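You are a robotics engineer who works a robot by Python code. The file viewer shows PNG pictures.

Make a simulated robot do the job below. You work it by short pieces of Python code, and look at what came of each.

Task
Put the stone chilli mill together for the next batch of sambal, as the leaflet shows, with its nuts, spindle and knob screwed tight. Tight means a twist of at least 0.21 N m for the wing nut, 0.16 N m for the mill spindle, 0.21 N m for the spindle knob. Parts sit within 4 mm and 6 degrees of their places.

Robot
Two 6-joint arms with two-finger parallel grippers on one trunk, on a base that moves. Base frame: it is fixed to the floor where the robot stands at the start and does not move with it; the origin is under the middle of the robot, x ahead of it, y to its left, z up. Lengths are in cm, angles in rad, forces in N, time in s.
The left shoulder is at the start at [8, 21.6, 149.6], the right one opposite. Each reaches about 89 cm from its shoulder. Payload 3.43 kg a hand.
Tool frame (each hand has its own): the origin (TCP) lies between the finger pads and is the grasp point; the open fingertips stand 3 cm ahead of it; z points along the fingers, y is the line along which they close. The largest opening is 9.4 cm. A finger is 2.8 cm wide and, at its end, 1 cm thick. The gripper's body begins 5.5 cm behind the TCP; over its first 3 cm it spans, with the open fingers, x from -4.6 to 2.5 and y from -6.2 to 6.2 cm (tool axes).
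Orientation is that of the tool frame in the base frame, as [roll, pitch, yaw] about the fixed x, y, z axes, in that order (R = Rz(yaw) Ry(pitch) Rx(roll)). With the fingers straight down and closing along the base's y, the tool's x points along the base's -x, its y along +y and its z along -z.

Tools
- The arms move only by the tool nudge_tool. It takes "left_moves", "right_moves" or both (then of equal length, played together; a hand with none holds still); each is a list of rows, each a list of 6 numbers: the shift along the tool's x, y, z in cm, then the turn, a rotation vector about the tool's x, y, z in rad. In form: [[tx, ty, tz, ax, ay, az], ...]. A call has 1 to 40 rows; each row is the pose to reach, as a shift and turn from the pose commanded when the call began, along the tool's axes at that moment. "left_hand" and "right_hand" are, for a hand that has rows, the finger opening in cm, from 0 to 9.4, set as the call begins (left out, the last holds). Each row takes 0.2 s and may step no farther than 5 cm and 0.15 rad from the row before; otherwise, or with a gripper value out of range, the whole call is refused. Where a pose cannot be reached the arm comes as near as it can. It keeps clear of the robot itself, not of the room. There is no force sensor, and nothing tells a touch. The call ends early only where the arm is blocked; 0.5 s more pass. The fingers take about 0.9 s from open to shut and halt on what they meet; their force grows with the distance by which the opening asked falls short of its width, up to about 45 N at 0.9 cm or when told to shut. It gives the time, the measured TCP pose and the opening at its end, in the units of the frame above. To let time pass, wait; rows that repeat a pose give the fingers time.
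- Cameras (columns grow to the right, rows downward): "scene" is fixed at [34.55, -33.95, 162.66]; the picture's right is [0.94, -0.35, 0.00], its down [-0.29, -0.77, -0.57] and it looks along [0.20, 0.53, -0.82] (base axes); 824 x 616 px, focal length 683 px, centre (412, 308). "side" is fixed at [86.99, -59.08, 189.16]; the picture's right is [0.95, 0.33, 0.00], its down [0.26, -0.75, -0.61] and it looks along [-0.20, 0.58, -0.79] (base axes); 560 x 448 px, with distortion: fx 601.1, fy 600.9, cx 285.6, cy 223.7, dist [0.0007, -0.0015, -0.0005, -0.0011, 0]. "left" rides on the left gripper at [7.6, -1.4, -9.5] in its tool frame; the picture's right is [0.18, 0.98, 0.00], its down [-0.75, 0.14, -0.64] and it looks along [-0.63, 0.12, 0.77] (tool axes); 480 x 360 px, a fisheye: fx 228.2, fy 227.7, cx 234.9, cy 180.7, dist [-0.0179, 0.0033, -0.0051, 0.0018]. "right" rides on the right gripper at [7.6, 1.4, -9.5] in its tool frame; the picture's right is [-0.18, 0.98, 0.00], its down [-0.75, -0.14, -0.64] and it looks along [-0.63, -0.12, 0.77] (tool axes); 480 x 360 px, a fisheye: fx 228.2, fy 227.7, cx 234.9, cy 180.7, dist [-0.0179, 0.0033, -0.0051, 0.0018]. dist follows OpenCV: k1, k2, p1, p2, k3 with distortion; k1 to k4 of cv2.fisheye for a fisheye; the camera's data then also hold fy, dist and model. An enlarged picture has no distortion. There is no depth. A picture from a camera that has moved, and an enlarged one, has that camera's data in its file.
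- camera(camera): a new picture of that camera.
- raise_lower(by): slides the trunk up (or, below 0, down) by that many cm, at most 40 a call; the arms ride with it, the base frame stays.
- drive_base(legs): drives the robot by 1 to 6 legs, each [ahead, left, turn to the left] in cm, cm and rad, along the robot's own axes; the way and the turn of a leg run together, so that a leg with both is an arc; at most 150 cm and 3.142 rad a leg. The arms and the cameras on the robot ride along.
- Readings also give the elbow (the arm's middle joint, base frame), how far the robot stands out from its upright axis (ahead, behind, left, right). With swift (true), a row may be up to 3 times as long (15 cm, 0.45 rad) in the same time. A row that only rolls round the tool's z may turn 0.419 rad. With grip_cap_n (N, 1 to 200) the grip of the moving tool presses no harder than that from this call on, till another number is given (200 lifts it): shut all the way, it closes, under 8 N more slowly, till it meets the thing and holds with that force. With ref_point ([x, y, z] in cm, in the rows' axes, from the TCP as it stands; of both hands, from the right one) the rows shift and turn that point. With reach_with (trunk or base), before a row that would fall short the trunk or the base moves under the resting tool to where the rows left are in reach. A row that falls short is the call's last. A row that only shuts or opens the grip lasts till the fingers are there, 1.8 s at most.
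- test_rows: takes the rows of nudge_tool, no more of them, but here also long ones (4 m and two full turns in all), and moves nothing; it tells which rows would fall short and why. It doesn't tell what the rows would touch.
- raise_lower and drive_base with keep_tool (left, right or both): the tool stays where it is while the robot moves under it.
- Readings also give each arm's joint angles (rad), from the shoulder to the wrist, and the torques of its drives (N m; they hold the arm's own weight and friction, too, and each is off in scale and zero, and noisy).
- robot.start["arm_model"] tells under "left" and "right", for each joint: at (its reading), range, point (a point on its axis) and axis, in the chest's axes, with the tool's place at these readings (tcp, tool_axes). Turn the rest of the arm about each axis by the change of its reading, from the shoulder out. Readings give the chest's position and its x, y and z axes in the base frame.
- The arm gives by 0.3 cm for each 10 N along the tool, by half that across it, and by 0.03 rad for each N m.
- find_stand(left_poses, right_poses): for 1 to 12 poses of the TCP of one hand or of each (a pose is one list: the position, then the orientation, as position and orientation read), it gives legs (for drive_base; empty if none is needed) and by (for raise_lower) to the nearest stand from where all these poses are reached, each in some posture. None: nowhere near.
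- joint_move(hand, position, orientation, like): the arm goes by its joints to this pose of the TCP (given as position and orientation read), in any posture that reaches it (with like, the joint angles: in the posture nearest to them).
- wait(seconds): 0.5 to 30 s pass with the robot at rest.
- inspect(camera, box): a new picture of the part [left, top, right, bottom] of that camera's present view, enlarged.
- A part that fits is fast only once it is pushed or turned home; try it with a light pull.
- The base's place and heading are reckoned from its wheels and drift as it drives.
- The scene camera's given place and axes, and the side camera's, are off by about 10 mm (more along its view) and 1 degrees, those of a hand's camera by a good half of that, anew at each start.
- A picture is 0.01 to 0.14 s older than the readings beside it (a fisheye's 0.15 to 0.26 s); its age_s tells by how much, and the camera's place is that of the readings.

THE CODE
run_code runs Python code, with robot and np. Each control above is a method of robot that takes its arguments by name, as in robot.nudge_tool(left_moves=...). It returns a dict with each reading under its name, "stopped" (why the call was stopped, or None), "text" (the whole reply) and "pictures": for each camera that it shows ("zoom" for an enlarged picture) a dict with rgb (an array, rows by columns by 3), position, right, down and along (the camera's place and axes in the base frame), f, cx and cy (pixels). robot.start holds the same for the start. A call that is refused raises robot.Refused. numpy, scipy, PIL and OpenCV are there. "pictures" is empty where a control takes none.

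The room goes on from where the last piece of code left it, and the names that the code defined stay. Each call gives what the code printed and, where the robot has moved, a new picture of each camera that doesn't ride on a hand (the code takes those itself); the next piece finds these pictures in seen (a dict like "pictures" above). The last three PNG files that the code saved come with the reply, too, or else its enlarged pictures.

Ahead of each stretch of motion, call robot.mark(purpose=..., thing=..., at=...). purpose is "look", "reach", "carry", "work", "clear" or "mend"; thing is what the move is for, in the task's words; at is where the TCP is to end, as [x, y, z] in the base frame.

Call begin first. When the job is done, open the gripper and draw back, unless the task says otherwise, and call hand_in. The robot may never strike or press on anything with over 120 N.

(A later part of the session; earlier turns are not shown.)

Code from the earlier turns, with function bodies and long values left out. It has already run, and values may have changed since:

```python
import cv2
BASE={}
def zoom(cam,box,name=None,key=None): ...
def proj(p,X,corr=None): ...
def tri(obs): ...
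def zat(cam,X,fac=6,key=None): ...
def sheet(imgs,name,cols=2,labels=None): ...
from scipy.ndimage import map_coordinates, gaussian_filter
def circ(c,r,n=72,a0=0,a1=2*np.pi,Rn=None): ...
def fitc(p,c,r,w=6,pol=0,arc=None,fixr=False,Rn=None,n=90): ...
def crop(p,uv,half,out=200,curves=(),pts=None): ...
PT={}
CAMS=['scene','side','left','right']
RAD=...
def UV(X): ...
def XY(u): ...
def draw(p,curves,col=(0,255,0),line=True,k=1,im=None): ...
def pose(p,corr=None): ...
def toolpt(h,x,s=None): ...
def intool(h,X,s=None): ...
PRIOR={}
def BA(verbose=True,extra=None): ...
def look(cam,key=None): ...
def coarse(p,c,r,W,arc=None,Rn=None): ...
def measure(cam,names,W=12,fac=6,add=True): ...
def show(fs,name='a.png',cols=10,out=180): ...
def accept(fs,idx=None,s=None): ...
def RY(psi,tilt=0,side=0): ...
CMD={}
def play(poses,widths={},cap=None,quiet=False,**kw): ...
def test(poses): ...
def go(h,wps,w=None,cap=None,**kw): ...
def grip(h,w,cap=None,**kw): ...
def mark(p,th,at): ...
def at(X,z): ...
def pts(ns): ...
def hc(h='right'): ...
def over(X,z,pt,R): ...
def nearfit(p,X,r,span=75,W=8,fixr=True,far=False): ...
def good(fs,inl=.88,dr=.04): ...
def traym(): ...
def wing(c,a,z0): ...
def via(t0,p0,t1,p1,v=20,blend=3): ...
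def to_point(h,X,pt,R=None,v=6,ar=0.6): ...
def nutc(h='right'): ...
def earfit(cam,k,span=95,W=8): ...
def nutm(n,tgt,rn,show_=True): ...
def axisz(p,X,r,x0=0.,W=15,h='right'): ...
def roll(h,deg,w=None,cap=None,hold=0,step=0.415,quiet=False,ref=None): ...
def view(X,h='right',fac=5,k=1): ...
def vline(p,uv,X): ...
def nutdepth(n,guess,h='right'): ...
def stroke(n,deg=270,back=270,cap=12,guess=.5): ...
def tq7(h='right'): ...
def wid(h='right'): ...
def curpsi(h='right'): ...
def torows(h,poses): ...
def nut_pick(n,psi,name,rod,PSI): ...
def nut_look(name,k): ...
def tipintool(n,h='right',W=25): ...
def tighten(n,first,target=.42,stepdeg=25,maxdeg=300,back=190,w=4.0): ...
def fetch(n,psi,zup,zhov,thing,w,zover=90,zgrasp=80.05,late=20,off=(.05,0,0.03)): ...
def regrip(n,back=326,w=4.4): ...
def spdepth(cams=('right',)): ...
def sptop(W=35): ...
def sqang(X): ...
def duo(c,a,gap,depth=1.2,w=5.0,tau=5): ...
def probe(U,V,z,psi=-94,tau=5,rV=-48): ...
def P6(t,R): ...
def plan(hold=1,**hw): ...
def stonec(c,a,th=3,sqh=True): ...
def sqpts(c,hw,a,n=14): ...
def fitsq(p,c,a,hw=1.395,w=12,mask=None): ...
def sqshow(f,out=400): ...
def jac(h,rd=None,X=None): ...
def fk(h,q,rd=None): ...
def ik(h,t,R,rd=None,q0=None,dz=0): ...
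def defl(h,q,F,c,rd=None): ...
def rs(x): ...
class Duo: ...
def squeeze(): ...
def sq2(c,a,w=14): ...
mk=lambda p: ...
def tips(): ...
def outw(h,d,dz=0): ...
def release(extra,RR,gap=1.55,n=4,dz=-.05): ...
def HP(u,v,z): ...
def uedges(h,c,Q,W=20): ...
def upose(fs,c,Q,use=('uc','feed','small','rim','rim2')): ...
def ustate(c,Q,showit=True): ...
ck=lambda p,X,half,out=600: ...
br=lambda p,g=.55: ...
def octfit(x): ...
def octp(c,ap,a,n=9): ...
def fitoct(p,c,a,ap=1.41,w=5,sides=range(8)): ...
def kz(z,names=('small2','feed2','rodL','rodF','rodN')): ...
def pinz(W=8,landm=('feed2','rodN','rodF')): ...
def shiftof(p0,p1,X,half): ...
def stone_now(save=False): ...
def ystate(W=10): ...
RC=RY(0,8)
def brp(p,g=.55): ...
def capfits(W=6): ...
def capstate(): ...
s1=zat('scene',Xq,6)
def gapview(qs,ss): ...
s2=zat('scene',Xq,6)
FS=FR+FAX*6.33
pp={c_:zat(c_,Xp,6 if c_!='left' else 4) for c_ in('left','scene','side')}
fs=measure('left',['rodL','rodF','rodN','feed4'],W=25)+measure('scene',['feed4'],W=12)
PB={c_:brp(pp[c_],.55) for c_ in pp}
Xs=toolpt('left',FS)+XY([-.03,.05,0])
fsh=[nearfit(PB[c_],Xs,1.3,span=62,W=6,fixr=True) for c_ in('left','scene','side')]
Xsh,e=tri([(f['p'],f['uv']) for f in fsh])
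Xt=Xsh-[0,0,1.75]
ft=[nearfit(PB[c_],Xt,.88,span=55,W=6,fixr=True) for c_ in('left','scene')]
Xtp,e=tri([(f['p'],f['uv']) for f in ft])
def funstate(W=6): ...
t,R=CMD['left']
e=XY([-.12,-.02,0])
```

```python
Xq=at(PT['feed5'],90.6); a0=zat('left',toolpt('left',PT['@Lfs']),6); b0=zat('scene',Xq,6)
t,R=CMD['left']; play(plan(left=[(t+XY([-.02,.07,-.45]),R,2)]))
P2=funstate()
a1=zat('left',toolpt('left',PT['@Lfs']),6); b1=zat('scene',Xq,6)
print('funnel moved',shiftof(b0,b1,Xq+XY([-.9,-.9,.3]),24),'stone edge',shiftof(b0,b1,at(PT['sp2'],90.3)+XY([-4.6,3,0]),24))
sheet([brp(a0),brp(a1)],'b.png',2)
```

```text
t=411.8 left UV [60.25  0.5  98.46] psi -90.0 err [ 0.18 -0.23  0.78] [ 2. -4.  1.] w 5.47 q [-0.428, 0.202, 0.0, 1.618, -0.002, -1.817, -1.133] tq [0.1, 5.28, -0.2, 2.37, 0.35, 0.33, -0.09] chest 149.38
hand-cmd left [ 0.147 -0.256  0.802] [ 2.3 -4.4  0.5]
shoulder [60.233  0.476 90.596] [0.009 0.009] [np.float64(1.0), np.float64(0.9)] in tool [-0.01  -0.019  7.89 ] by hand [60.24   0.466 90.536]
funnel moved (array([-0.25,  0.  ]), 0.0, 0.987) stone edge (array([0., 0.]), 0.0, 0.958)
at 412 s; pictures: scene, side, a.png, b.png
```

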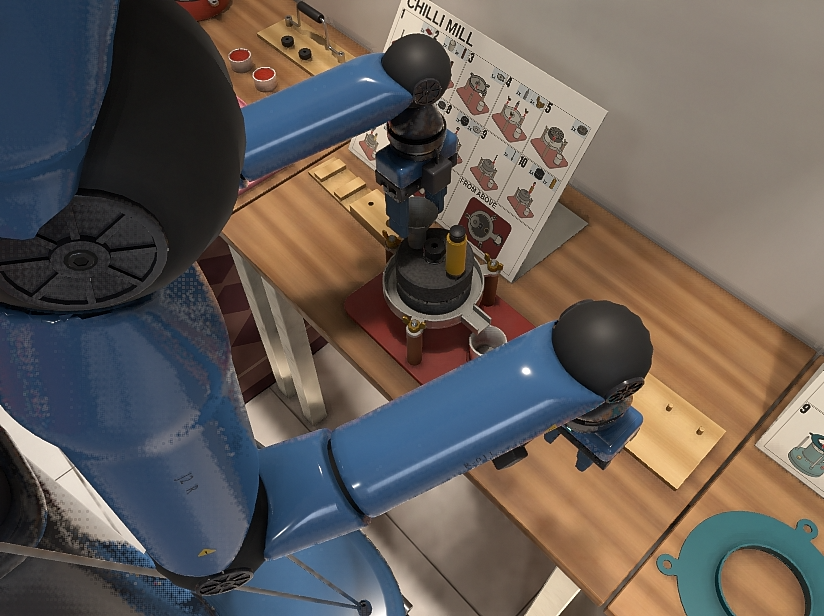

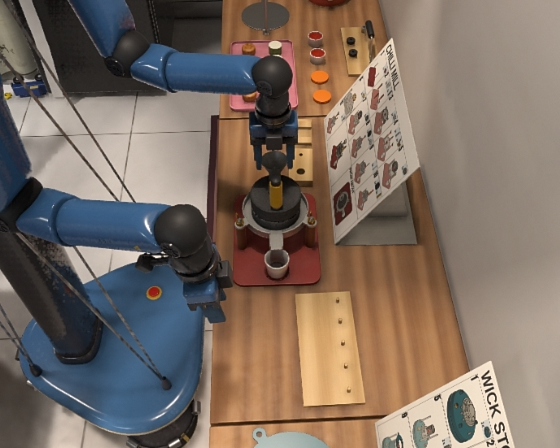

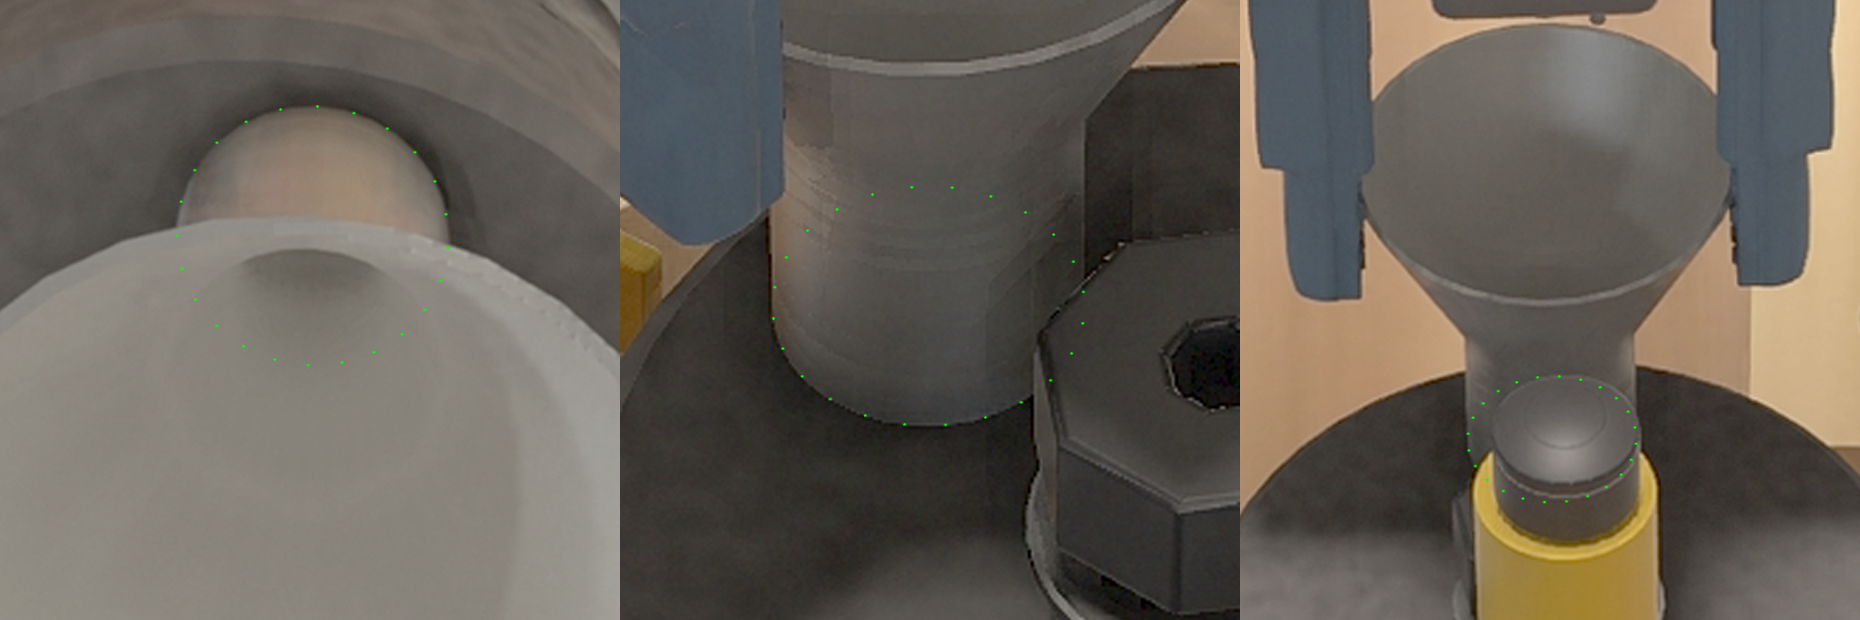

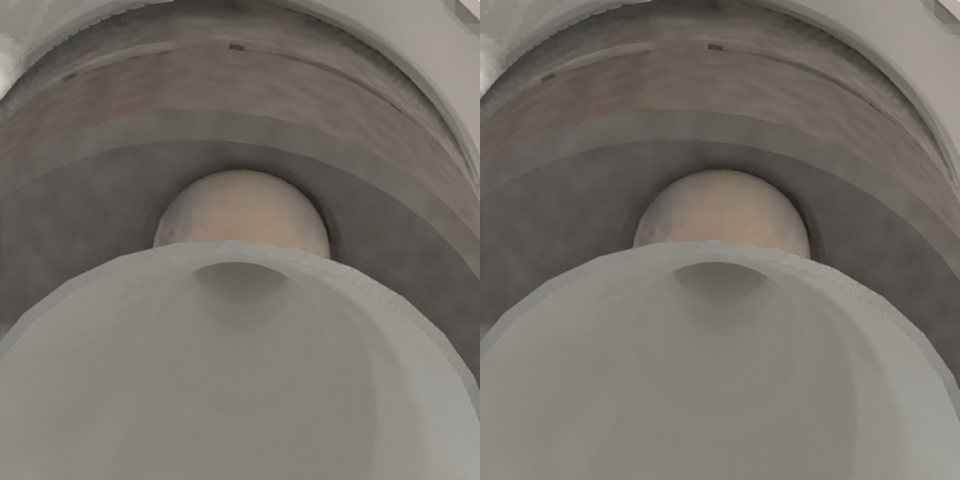

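```python
mark('clear','funnel',XY([50,25,101]))
t,R=CMD['left']; play(plan(hold=0,left=[(t+XY([.05,.03,.72]),R,3)]))
grip('left',7.2)
t,R=CMD['left']
wl=[(t+[0,0,3.6],R,12,1.5),(XY([56,13,102]),RY(-80),20,4),(XY([50,25,101]),RY(-65),18)]
ps=plan(left=wl); tx=test(ps); print(tx); assert 'short' not in tx
play(ps)
for c_ in CAMS: look(c_)
Xm=at(PT['sp2'],88)
sheet([zat('scene',Xm,4),draw(zat('side',Xm,3.5),[],k=1.4),zat('scene',at(Xm,94),6),draw(zat('side',at(Xm,94),6),[],k=1.4)],'a.png',2)
```

```text
t=412.5 left UV [60.07  0.51 98.53] psi -89.9 err [-0.04 -0.25  0.13] [ 4. -0.  2.] w 5.47 q [-0.428, 0.202, 0.0, 1.621, -0.003, -1.826, -1.133] tq [0.0, 11.11, 0.43, 7.15, 0.12, 0.26, 0.01] chest 149.39
t=413.5 left UV [60.19  0.42 98.43] psi -89.9 err [ 0.07 -0.34  0.03] [4. 2. 2.] w 7.15 q [-0.428, 0.201, 0.0, 1.62, -0.002, -1.822, -1.133] tq [0.66, 11.52, -0.51, 8.33, 0.14, 0.14, -0.1] chest 149.42
every row is in reach
t=416.1 left UV [ 50.08  24.9  101.14] psi -64.9 err [ 0.08 -0.1   0.14] [6. 2. 2.] w 7.15 q [0.227, -0.148, 0.0, 2.107, -0.005, -1.96, -1.349] tq [-0.3, 5.44, 0.26, 7.64, -0.06, 0.12, -0.1] chest 149.42
at 416 s; pictures: scene, side, a.png
```

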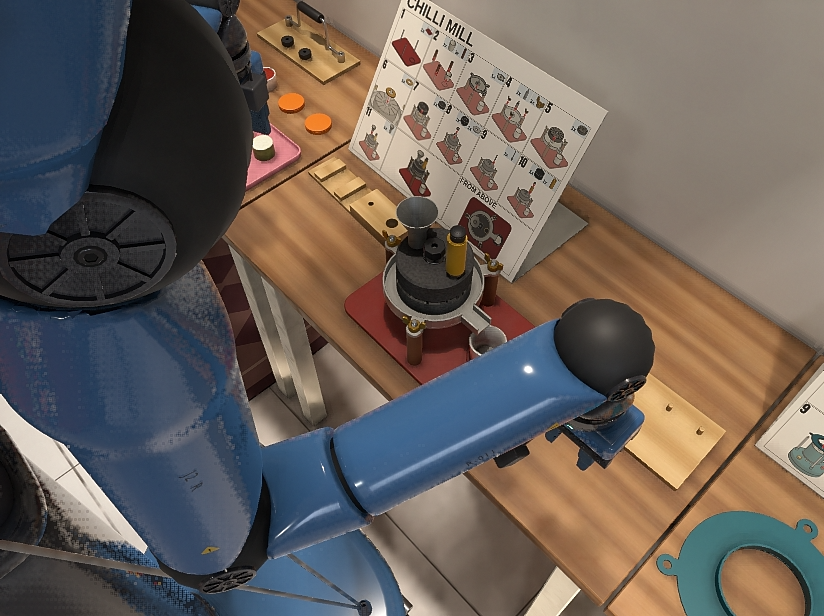

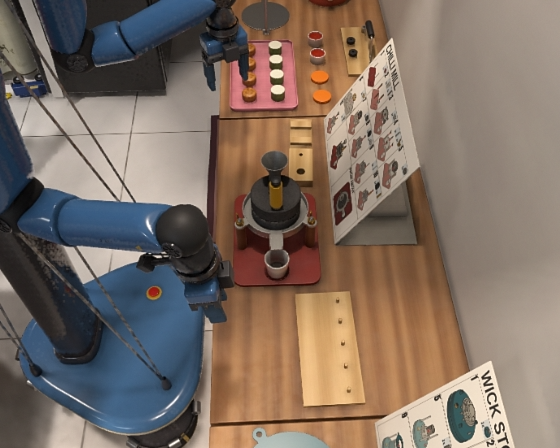

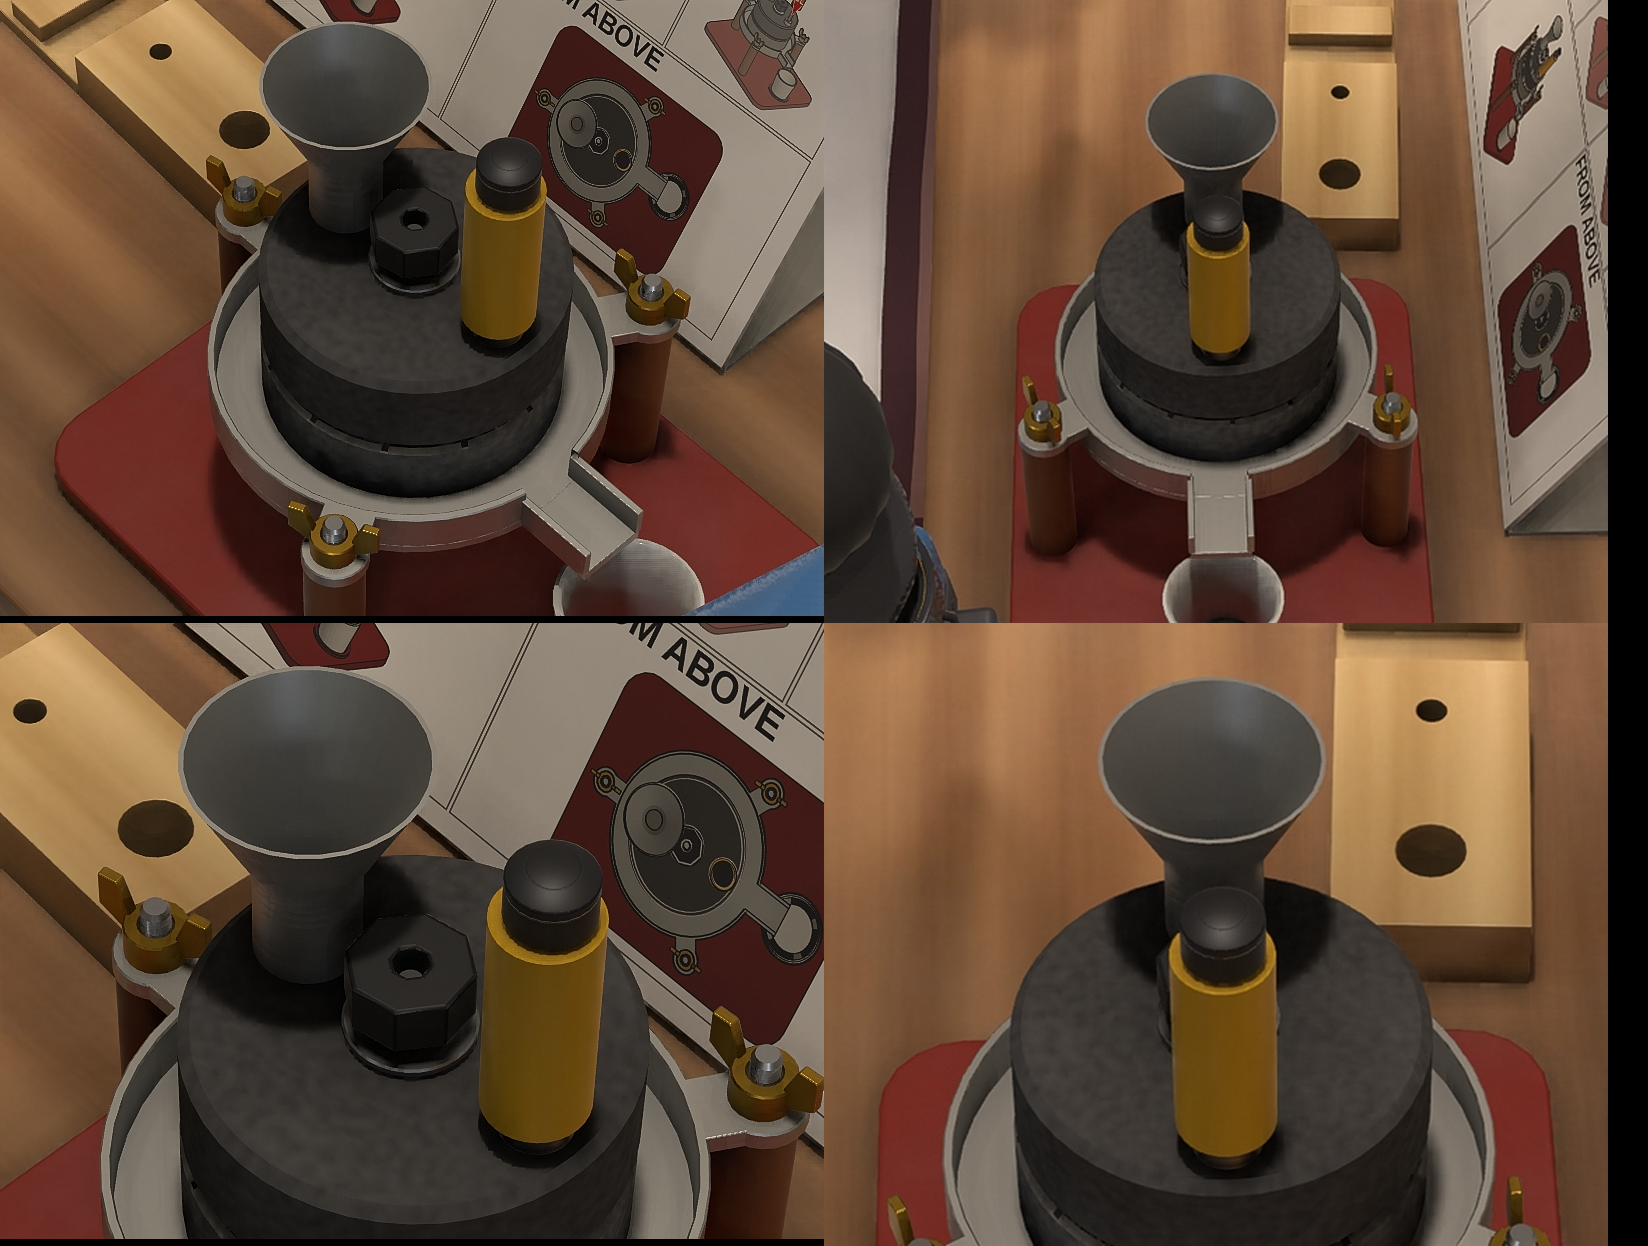

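```python
def tri2(X,r,W=10,**k):
    fs=[]
    for c_ in('scene','side'):
        p=zat(c_,X,6)
        f=nearfit(p,X,r,W=W,**k) if k else fitc(p,coarse(p,X,r,W),r,w=3)
        fs.append(f)
    Y,e=tri([(f['p'],f['uv']) for f in fs]); return UV(Y).round(2),e.round(2),[round(f['inl'],2) for f in fs]
rim=tri2(XY([60.25,.5,96.75]),2.8); print('funnel rim',rim)
capr=tri2(XY([60.28,-7.0,98.9]),1.04,span=80,far=True,W=6); print('cap rim',capr)
yb=tri2(XY([60.28,-7.0,91.5]),1.29,span=70,W=6); print('sleeve foot',yb)
st=tri2(at(PT['sp2'],90.28),5.5,span=45,W=4); print('upper stone edge',st)
for n in('rodL','rodF','rodN'): print(n,[(f['d'].round(1),round(f['inl'],2)) for c_ in('scene','side') for f in measure(c_,[n],W=8)])
print('cup',[(f['d'].round(1),round(f['inl'],2)) for f in measure('side',['cup2'],W=8)])
d_=rim[0]-yb[0]; print('stone angle %.1f'%np.degrees(np.arctan2(-d_[0],d_[1])),'spindle',UV(PT['sp2']))
s0=robot.start['pictures']
sheet([s0['scene'],BASE['scene'],draw(dict(s0['side']),[],k=1.4),draw(BASE['side'],[],k=1.4)],'a.png',2)
L=[zoom('scene',b) for b in([340,0,500,120],[450,40,610,160],[345,85,505,205],[430,130,590,250])]
sheet(L,'b.png',2)
```

```text
funnel rim (array([60.25,  0.46, 96.78]), array([0.01, 0.01]), [np.float64(1.0), np.float64(1.0)])
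cap rim (array([60.31, -7.05, 99.15]), array([0.01, 0.01]), [np.float64(0.99), np.float64(0.84)])
sleeve foot (array([60.31, -7.01, 91.55]), array([0., 0.]), [np.float64(1.0), np.float64(1.0)])
upper stone edge (array([60.31, -3.06, 90.3 ]), array([0., 0.]), [np.float64(1.0), np.float64(1.0)])
rodL [(array([-0.5, -0. ]), np.float64(0.88)), (array([8.2, 2.6]), np.float64(0.37))]
rodF [(array([0.3, 0. ]), np.float64(0.92)), (array([0.2, 0.1]), np.float64(1.0))]
rodN [(array([-0.1,  0.1]), np.float64(0.97)), (array([-0.6,  0.3]), np.float64(0.82))]
cup [(array([-0.3, -0.3]), np.float64(0.92))]
stone angle 0.5 spindle [60.205 -3.024 92.282]
at 416 s; pictures: a.png, b.png
```

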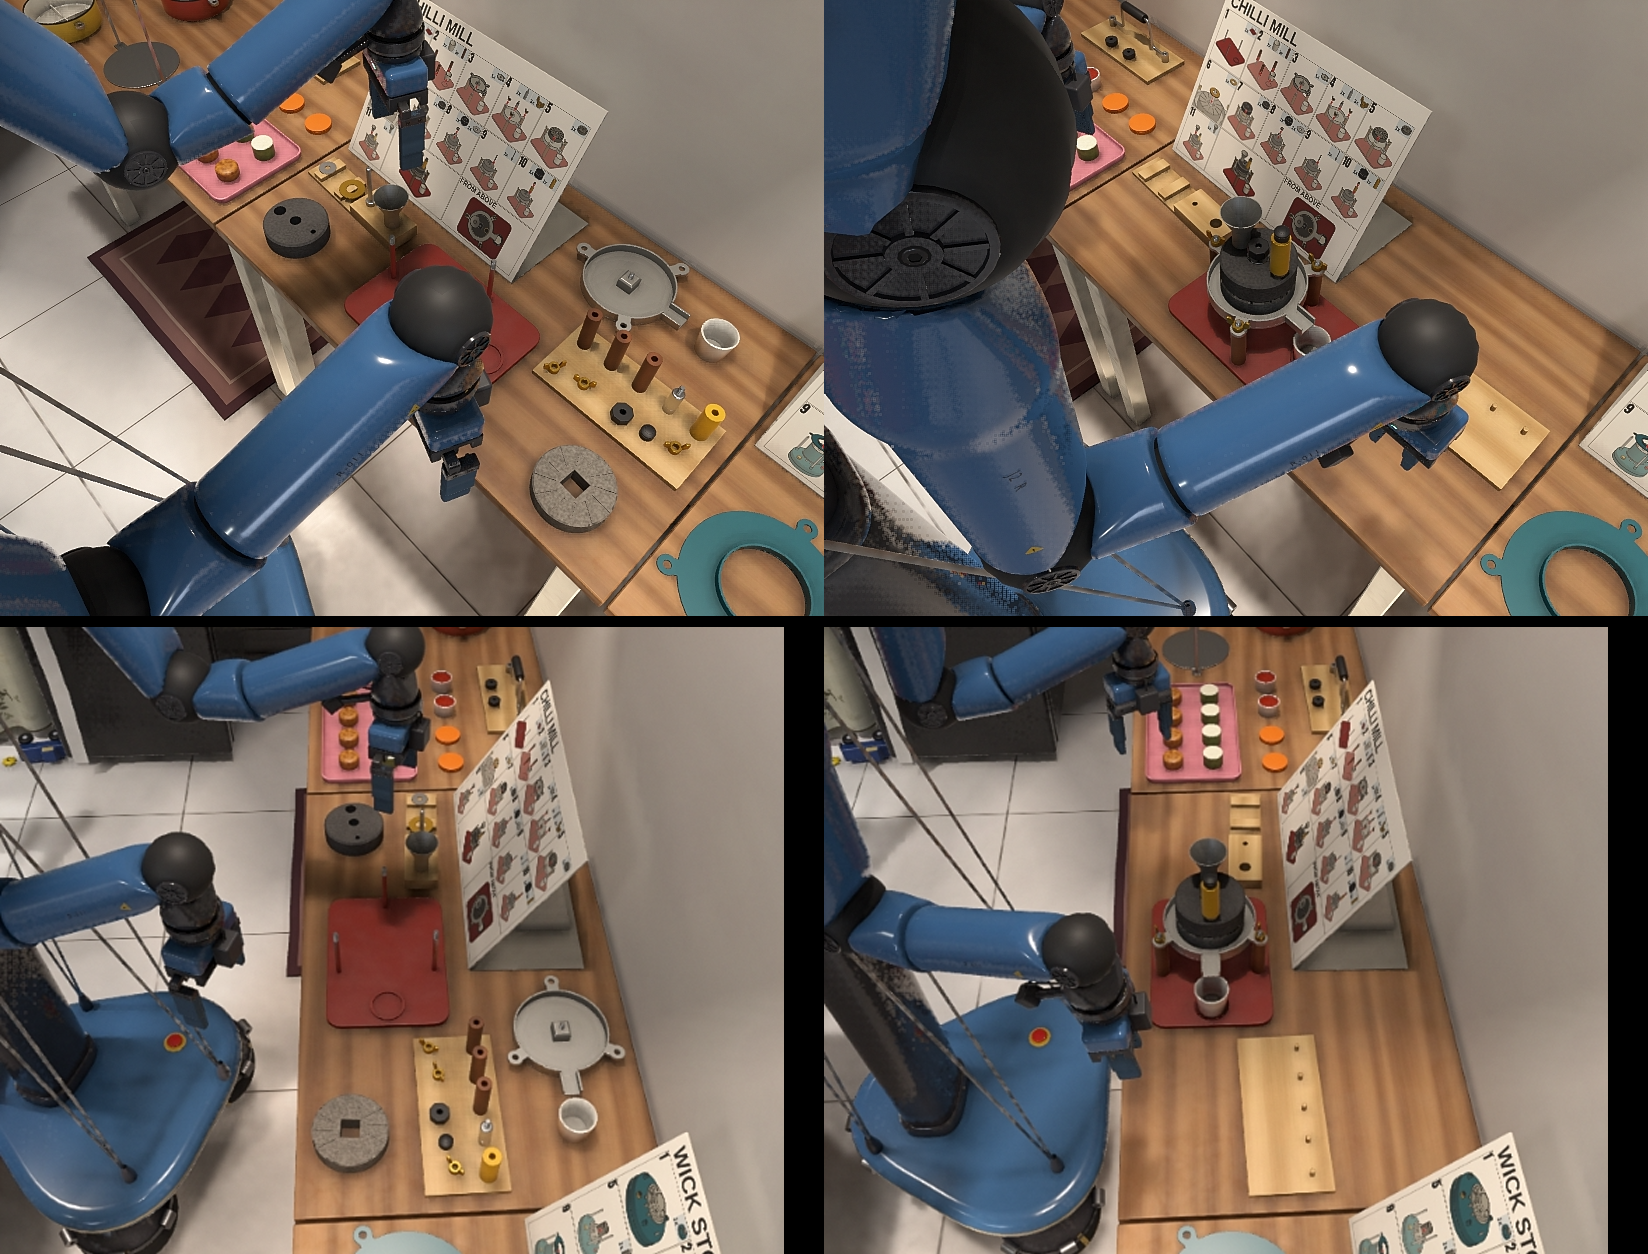

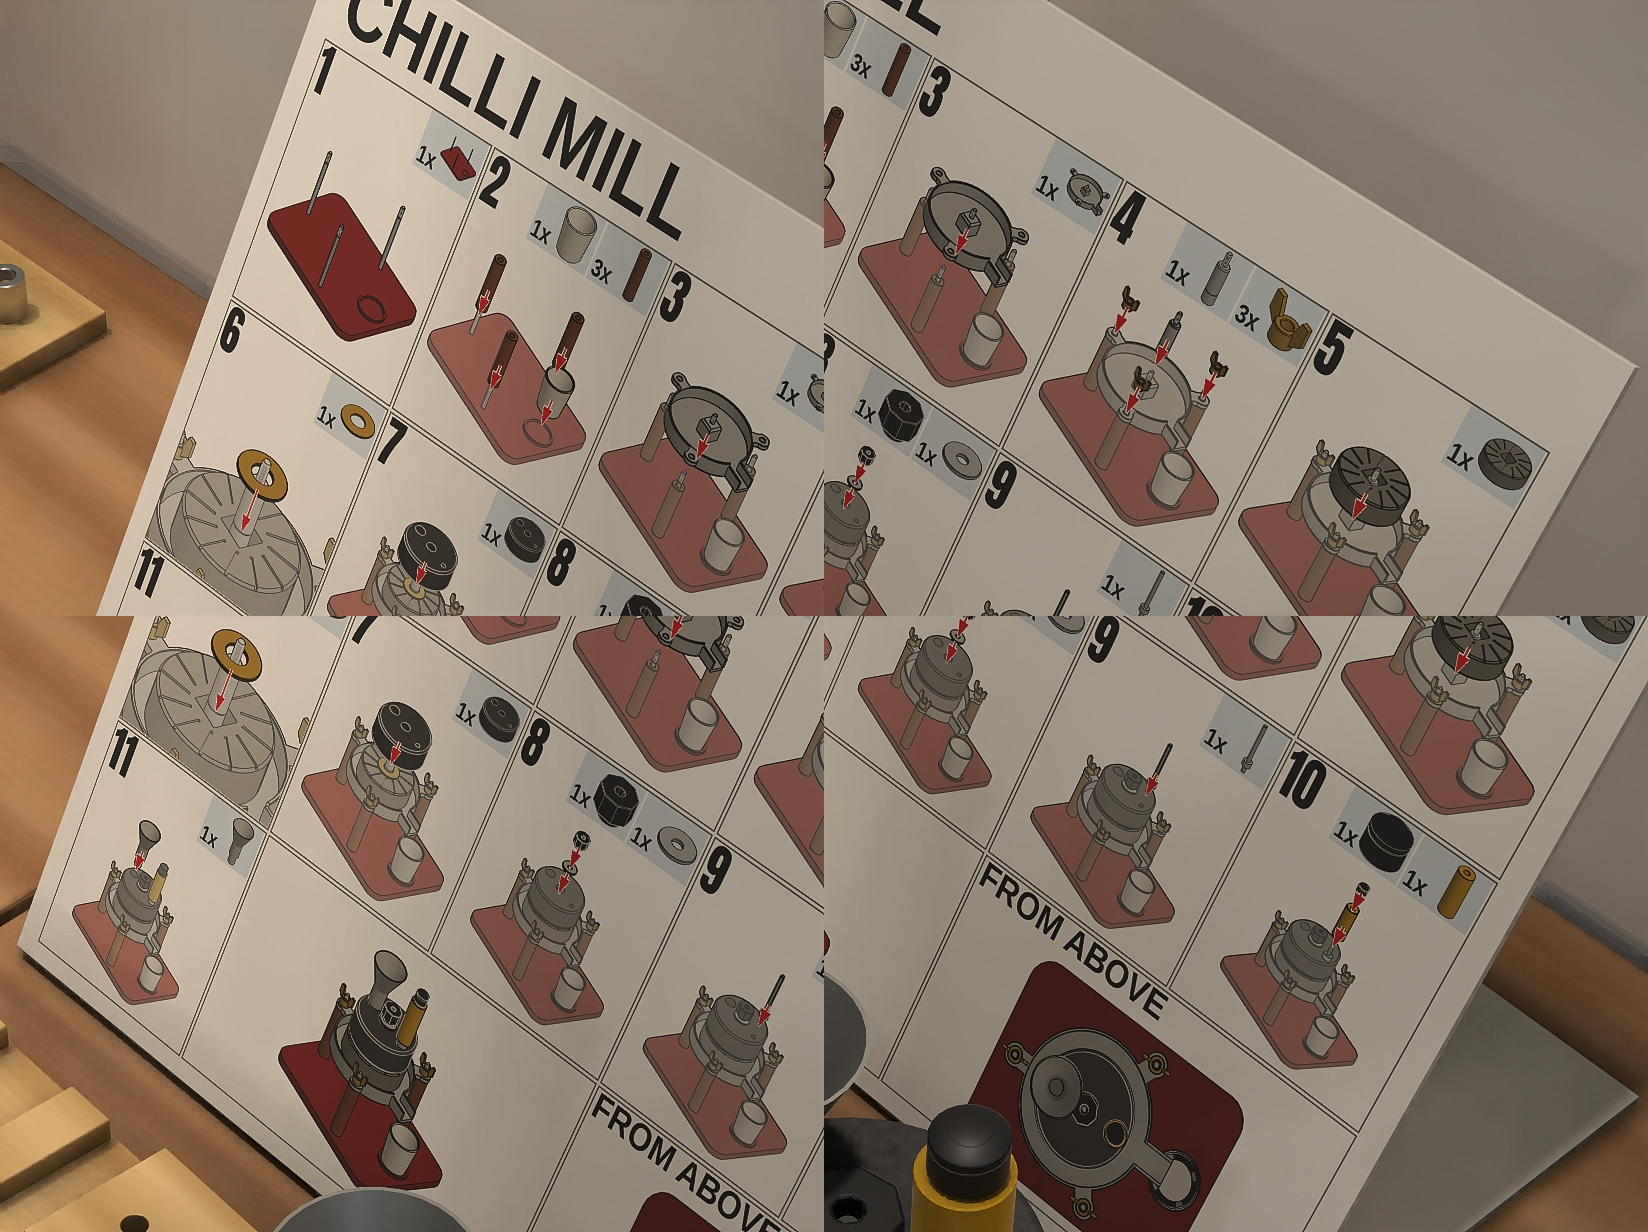

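```python
Xq=at(PT['pin3'],97.8); s4=zat('scene',Xq,6)
ims=[]
for nm,p in(('pressed',s1),('pulled',s2),('now',s4)):
    q=brp(p,.6); t=pose(p)[1]; a=np.arctan2(t[1]-Xq[1],t[0]-Xq[0]); arc=(a-np.radians(78),a+np.radians(0))
    fy=fitc(q,coarse(q,at(Xq,97.68),1.3,9,arc),1.3,w=2.5,arc=arc,fixr=True)
    ims.append(crop(q,fy['uv']+[-10,0],70,620,[]))
    # brightness profile along the vertical line on the near-left side
    d=np.array([np.cos(a-.5),np.sin(a-.5),0]); zs=np.linspace(97.1,99.4,231); c=at(fy['c'],0)
    uv=proj(p,c+d*1.04+np.outer(zs,[0,0,1])); from scipy.ndimage import map_coordinates as mc
    P=np.array([mc(p['rgb'][...,k].astype(float),[uv[:,1]-.5,uv[:,0]-.5],order=1) for k in range(3)]); y=P[0]-P[2]; g=np.gradient(gaussian_filter(y,2))
    i=np.argsort(g)[:60]; pk=[j for j in sorted(i) if g[j]<=g[max(j-8,0):j+9].min()]
    b=gaussian_filter(P[2],1.5); m=(zs>98.4); seam=zs[m][np.argmax((b-gaussian_filter(b,12))[m])]
    print(nm,'yellow falls at',zs[pk].round(2),'seam',seam.round(2))
sheet(ims,'a.png',3)
```

```text
pressed yellow falls at [97.33 97.64 97.83 98.71 99.  ] seam 98.54
pulled yellow falls at [97.34 97.48 97.76] seam 98.67
now yellow falls at [97.47 97.75 98.57 98.84] seam 98.8
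at 416 s; pictures: a.png
```

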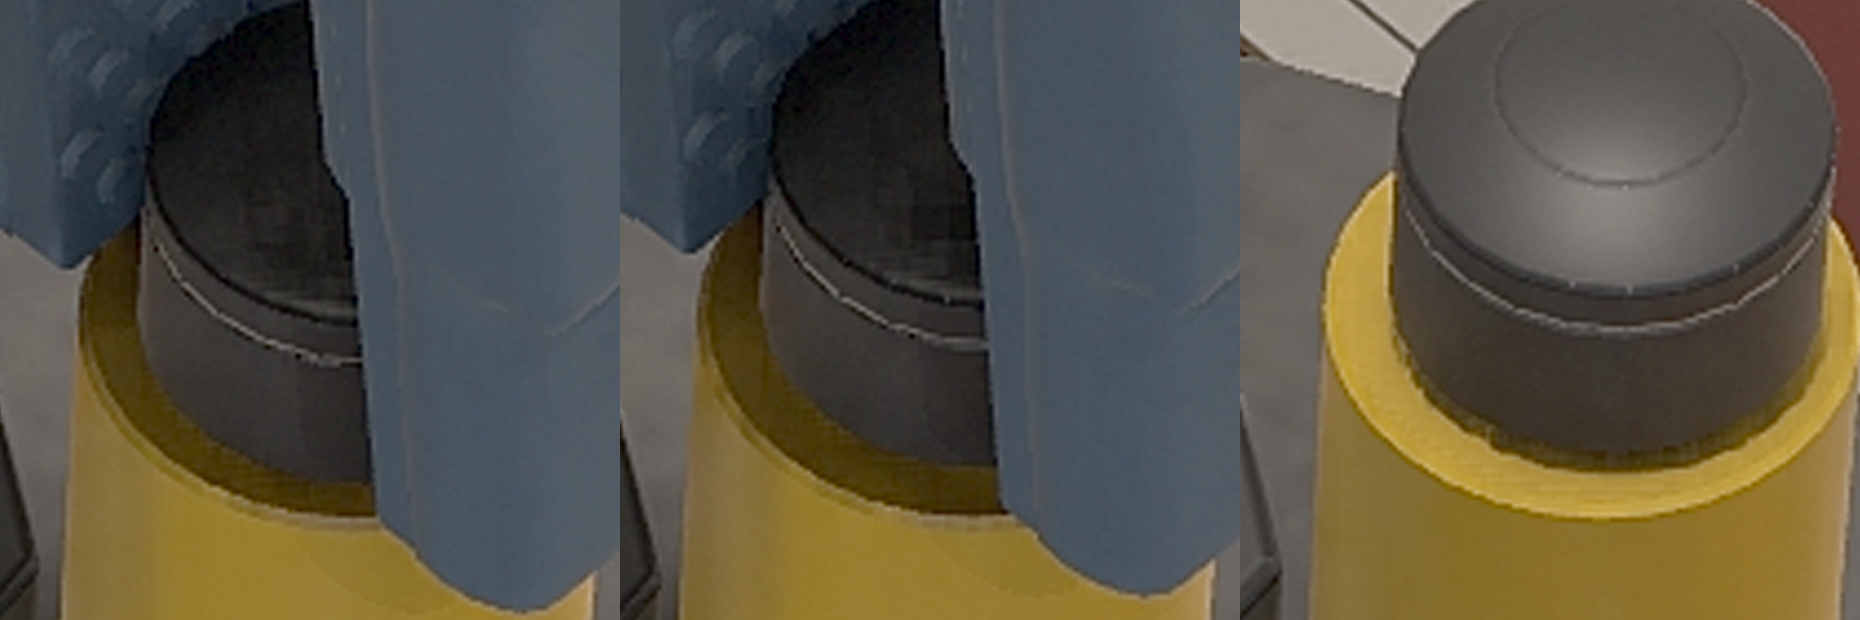

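```python
best=None
for z in(99.3,99.38,99.46,99.54):
    fs=[fitc(brp(zat(c_,XY([60.31,-7.05,z]),6),.6),XY([60.31,-7.05,z]),.6,w=2.5) for c_ in('scene','side')]
    Y,e=tri([(f['p'],f['uv']) for f in fs]); print(z,UV(Y).round(2),e.round(2),[(round(f['r'],2),round(f['inl'],2)) for f in fs])
    if best is None or sum(f['inl'] for f in fs)>best[0]: best=(sum(f['inl'] for f in fs),Y,fs)
show(best[2],'a.png',out=400)
```

```text
99.3 [60.33 -7.03 99.29] [0.03 0.03] [(np.float64(0.59), np.float64(0.74)), (np.float64(0.53), np.float64(0.64))]
99.38 [60.31 -7.05 99.33] [0.03 0.03] [(np.float64(0.6), np.float64(0.88)), (np.float64(0.55), np.float64(0.57))]
99.46 [60.31 -7.01 99.5 ] [0.05 0.05] [(np.float64(0.6), np.float64(0.68)), (np.float64(0.63), np.float64(0.58))]
99.54 [60.3  -7.08 99.62] [0.03 0.03] [(np.float64(0.68), np.float64(0.43)), (np.float64(0.62), np.float64(0.58))]
at 416 s; pictures: a.png
```

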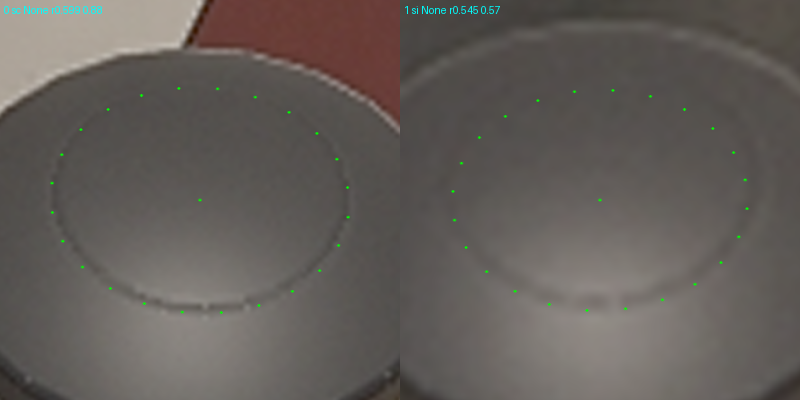

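```python
R5=RY(0,4); TP=np.array([0,0,3.0]); Xc=XY([60.31,-7.05,0])+XY([.08,.02,0])
mark('mend','handle cap',over(Xc,99.3,TP,R5))
w1=over(Xc,100.9,TP,R5); w2=over(Xc,99.9,TP,R5); w3=over(Xc,98.62,TP,R5)
ps=plan(hold=2,right=[(w1+XY([-2,-5,.3]),R5,20,3),(w1,R5,12,.6),(w2,R5,4,.2),(w3,R5,2.5)]); tx=test(ps); print(len(ps['right']),tx); assert 'short' not in tx
for l in ps['right']: print(UV(l[0]+l[1]@TP).round(1),end=' | ')
play(ps,{'right':0})
for c_ in CAMS: look(c_)
s5=zat('scene',Xq,6); q5=zat('right',at(Xc,98),6); d5=zat('side',Xq,6)
sheet([crop(brp(s4,.6),proj(s4,Xq)[0]+[0,-25],90,600),crop(brp(s5,.6),proj(s5,Xq)[0]+[0,-25],90,600),cv2.resize(br(q5,.6),(600,600))],'a.png',3)
```

```text
16 every row is in reach
[ 49.7 -34.3  97.2] | [ 50.6 -32.   97.6] | [ 51.9 -28.6  98.2] | [ 53.3 -25.2  98.8] | [ 54.6 -21.7  99.4] | [ 56.  -18.2 100.1] | [ 57.3 -14.7 100.7] | [ 58.6 -11.6 101.1] | [ 59.5  -9.3 101. ] | [ 60.3  -7.3 100.9] | [ 60.4  -7.  100. ] | [60.4 -7.  99.5] | [60.4 -7.  99. ] | [60.4 -7.  98.6] | [60.4 -7.  98.6] | [60.4 -7.  98.6] | t=419.3 right UV [ 60.14  -6.92 102.47] psi 0.1 err [-0.05  0.11  0.86] [ 4. -8.  2.] w 0.0 q [-0.45, 0.19, 0.0, 1.759, -0.031, -1.88, 0.428] tq [-0.21, 4.99, 0.0, 0.48, 0.22, 0.0, 0.05] chest 149.41
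at 419 s; pictures: scene, side, a.png
```

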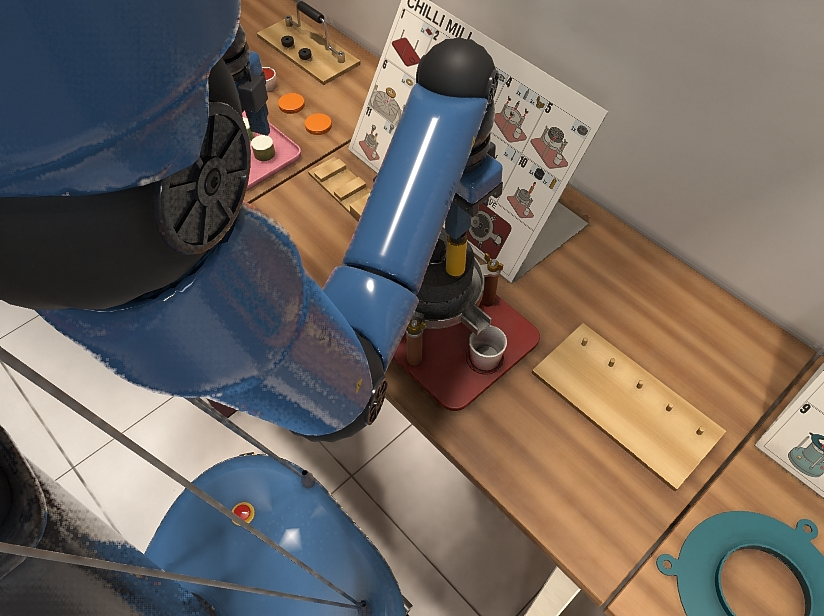

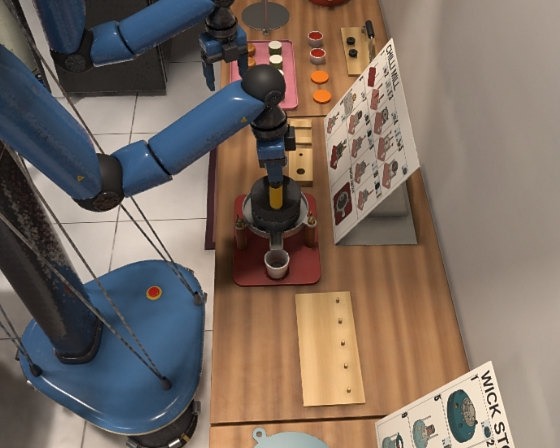

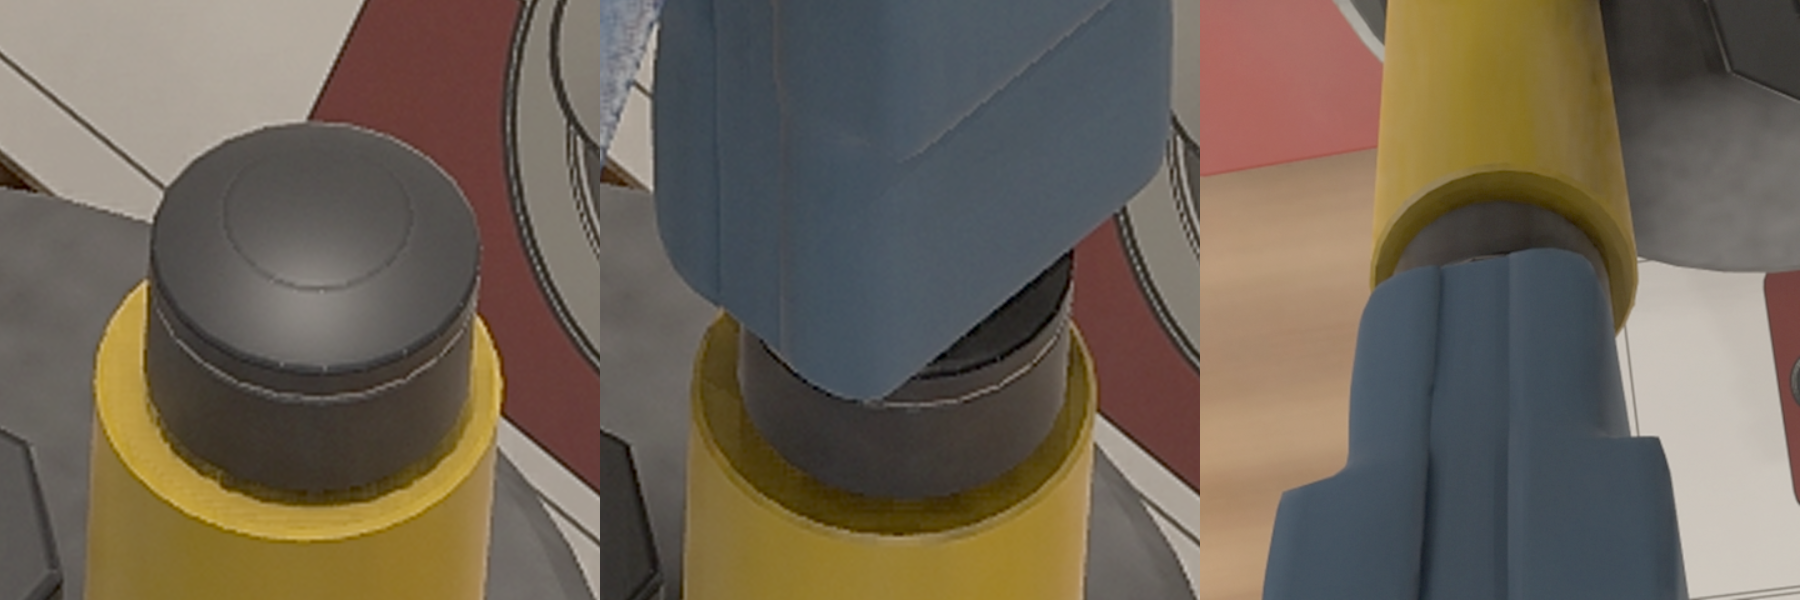

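```python
import inspect as _i
print(CMD['right'][0], UV(CMD['right'][0]))
segs=[(CMD['right'][0]+np.array([0,0,2.8]),R5,8,.8),(XY([55,-22,103.5]),RC,20,5),(XY([49,-35,100]),RC,18)]
try:
    print(test('right',segs))
except Exception as e:
    print('ERR',repr(e))
```

```text
[ 58.474  15.873 101.613] [ 60.181  -7.03  101.613]
ERR TypeError('test() takes 1 positional argument but 2 were given')
at 419 s; pictures: none, as the robot has not moved
```

```python
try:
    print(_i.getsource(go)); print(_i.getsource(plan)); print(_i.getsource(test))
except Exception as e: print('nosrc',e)
P=plan(right=segs)
print(type(P), {k:len(v) for k,v in P.items()} if isinstance(P,dict) else len(P))
print(test(P))
for p in P['right']:
    print(np.round(UV(p[0]),2))
```

```text
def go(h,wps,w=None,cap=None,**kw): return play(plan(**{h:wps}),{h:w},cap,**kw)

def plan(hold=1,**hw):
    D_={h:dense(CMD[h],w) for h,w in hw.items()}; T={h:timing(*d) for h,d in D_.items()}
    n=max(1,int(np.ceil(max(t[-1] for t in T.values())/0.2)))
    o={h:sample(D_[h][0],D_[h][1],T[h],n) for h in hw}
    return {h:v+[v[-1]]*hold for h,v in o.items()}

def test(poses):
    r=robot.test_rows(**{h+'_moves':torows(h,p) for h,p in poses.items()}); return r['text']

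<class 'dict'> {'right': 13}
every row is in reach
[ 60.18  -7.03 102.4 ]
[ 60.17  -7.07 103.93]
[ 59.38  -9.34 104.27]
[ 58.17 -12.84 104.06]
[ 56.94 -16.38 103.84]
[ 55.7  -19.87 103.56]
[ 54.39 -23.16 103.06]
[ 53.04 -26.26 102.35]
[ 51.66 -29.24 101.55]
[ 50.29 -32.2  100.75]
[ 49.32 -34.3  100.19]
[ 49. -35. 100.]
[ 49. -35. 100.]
at 419 s; pictures: scene, side
```

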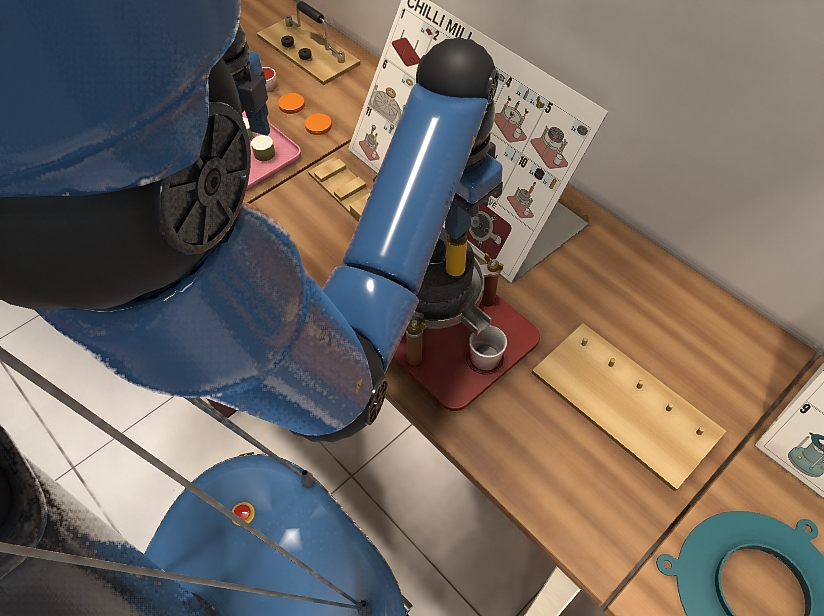

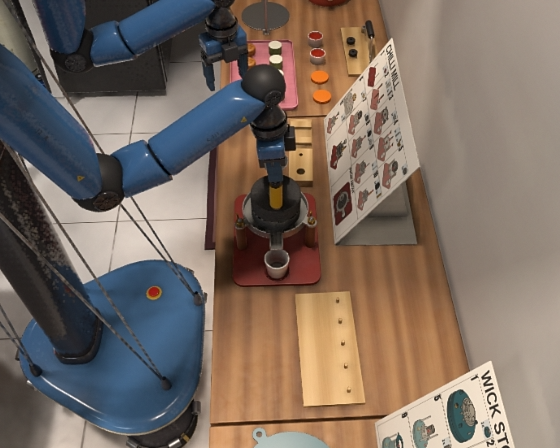

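```python
mark('clear','handle cap',XY([49,-35,100]))
up=CMD['right'][0]+np.array([0,0,3.0])
r=play(plan(hold=0,right=[(up,R5,8)]),{'right':None})
r=go('right',[(XY([55,-22,103.5]),RC,20,5),(XY([49,-35,100]),RC,18)],w=6)
print(r['text'] if isinstance(r,dict) else r)
```

```text
t=420.5 right UV [ 60.09  -7.17 104.66] psi 0.0 err [-0.09 -0.14  0.05] [ 2. -0.  0.] w 0.0 q [-0.445, 0.204, 0.0, 1.815, -0.03, -1.957, 0.422] tq [-0.15, 12.26, -0.25, 7.09, -0.09, -0.03, 0.14] chest 149.45
t=423.2 right UV [ 49.1  -35.21 100.08] psi 0.4 err [ 0.1  -0.21  0.08] [3. 2. 7.] w 6.06 q [0.391, -0.211, 0.0, 2.122, 0.058, -1.785, -0.391] tq [-0.59, 4.83, -0.04, 7.67, -0.11, -0.07, 0.06] chest 149.45
clock: 423.2
left_position: [37.28, 41.6, 101.11]
left_orientation: [3.141, -0.006, 2.39]
left_gripper_width: 7.15
left_joint angles: [0.225, -0.148, 0.0, 2.107, -0.005, -1.96, -1.349]
left_joint torques: [-0.05, 6.1, 0.14, 8.19, 0.11, 0.04, -0.09]
left_elbow: [11.98, 24.32, 112.97]
right_position: [58.68, -14.41, 100.08]
right_orientation: [3.139, 0.138, -2.754]
right_gripper_width: 6.06
right_joint angles: [0.391, -0.211, 0.0, 2.122, 0.058, -1.785, -0.391]
right_joint torques: [-0.59, 4.83, -0.04, 7.67, -0.11, -0.07, 0.06]
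right_elbow: [25.2, -15.16, 113.1]
right joints allow a turn about the tool's z of: [3.316, -2.618]
trunk travel left (down, up): [-82.7, 1.3]
robot x, y, heading: [13.68, 2.24, 0.367]
stands out: [41.8, 39.6, 37.1, 36.9]
chest position: [13.69, 2.23, 149.45]
chest axes: [[0.932, 0.3625, -0.0002], [-0.3625, 0.932, 0.0], [0.0002, 0.0001, 1.0]]
at 423 s; pictures: scene, side
```

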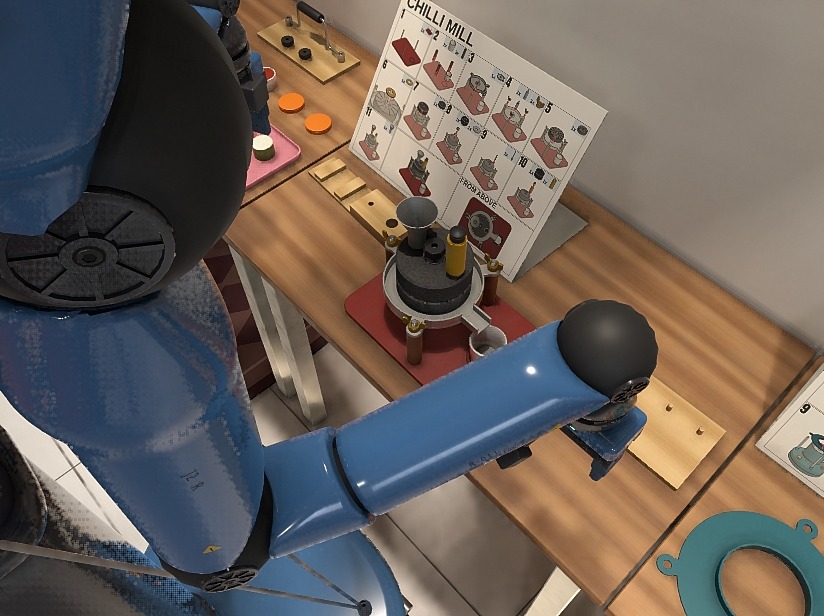

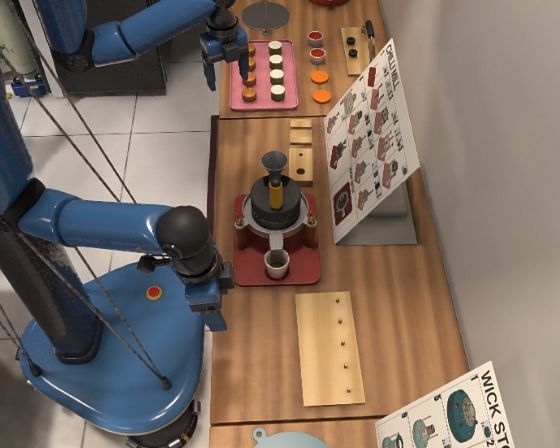

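```python
for nm,a,kw in [('funnel',(XY([60.25,.5,96.75]),2.8),{}),('cap',(XY([60.28,-7,99.1]),1.04),dict(span=80,far=True,W=6)),('sleeve foot',(XY([60.28,-7,91.5]),1.29),dict(span=70,W=6))]:
    try:
        o=tri2(*a,**kw); print(nm,o if not isinstance(o,tuple) else o[0])
    except Exception as e: print(nm,'ERR',repr(e))
from PIL import Image
a=robot.inspect(camera='scene',box=[340,180,560,400])['pictures']['zoom']['rgb']
b=robot.inspect(camera='side',box=[205,140,350,295])['pictures']['zoom']['rgb']
c=robot.inspect(camera='scene',box=[345,0,615,290])['pictures']['zoom']['rgb']
Image.fromarray(a).save('fin_a.png');Image.fromarray(b).save('fin_b.png');Image.fromarray(c).save('fin_c.png')
```

```text
funnel [60.25  0.48 96.78]
cap [60.26 -7.06 99.12]
sleeve foot [60.3  -7.   91.53]
at 423 s; pictures: fin_a.png, fin_b.png, fin_c.png
```

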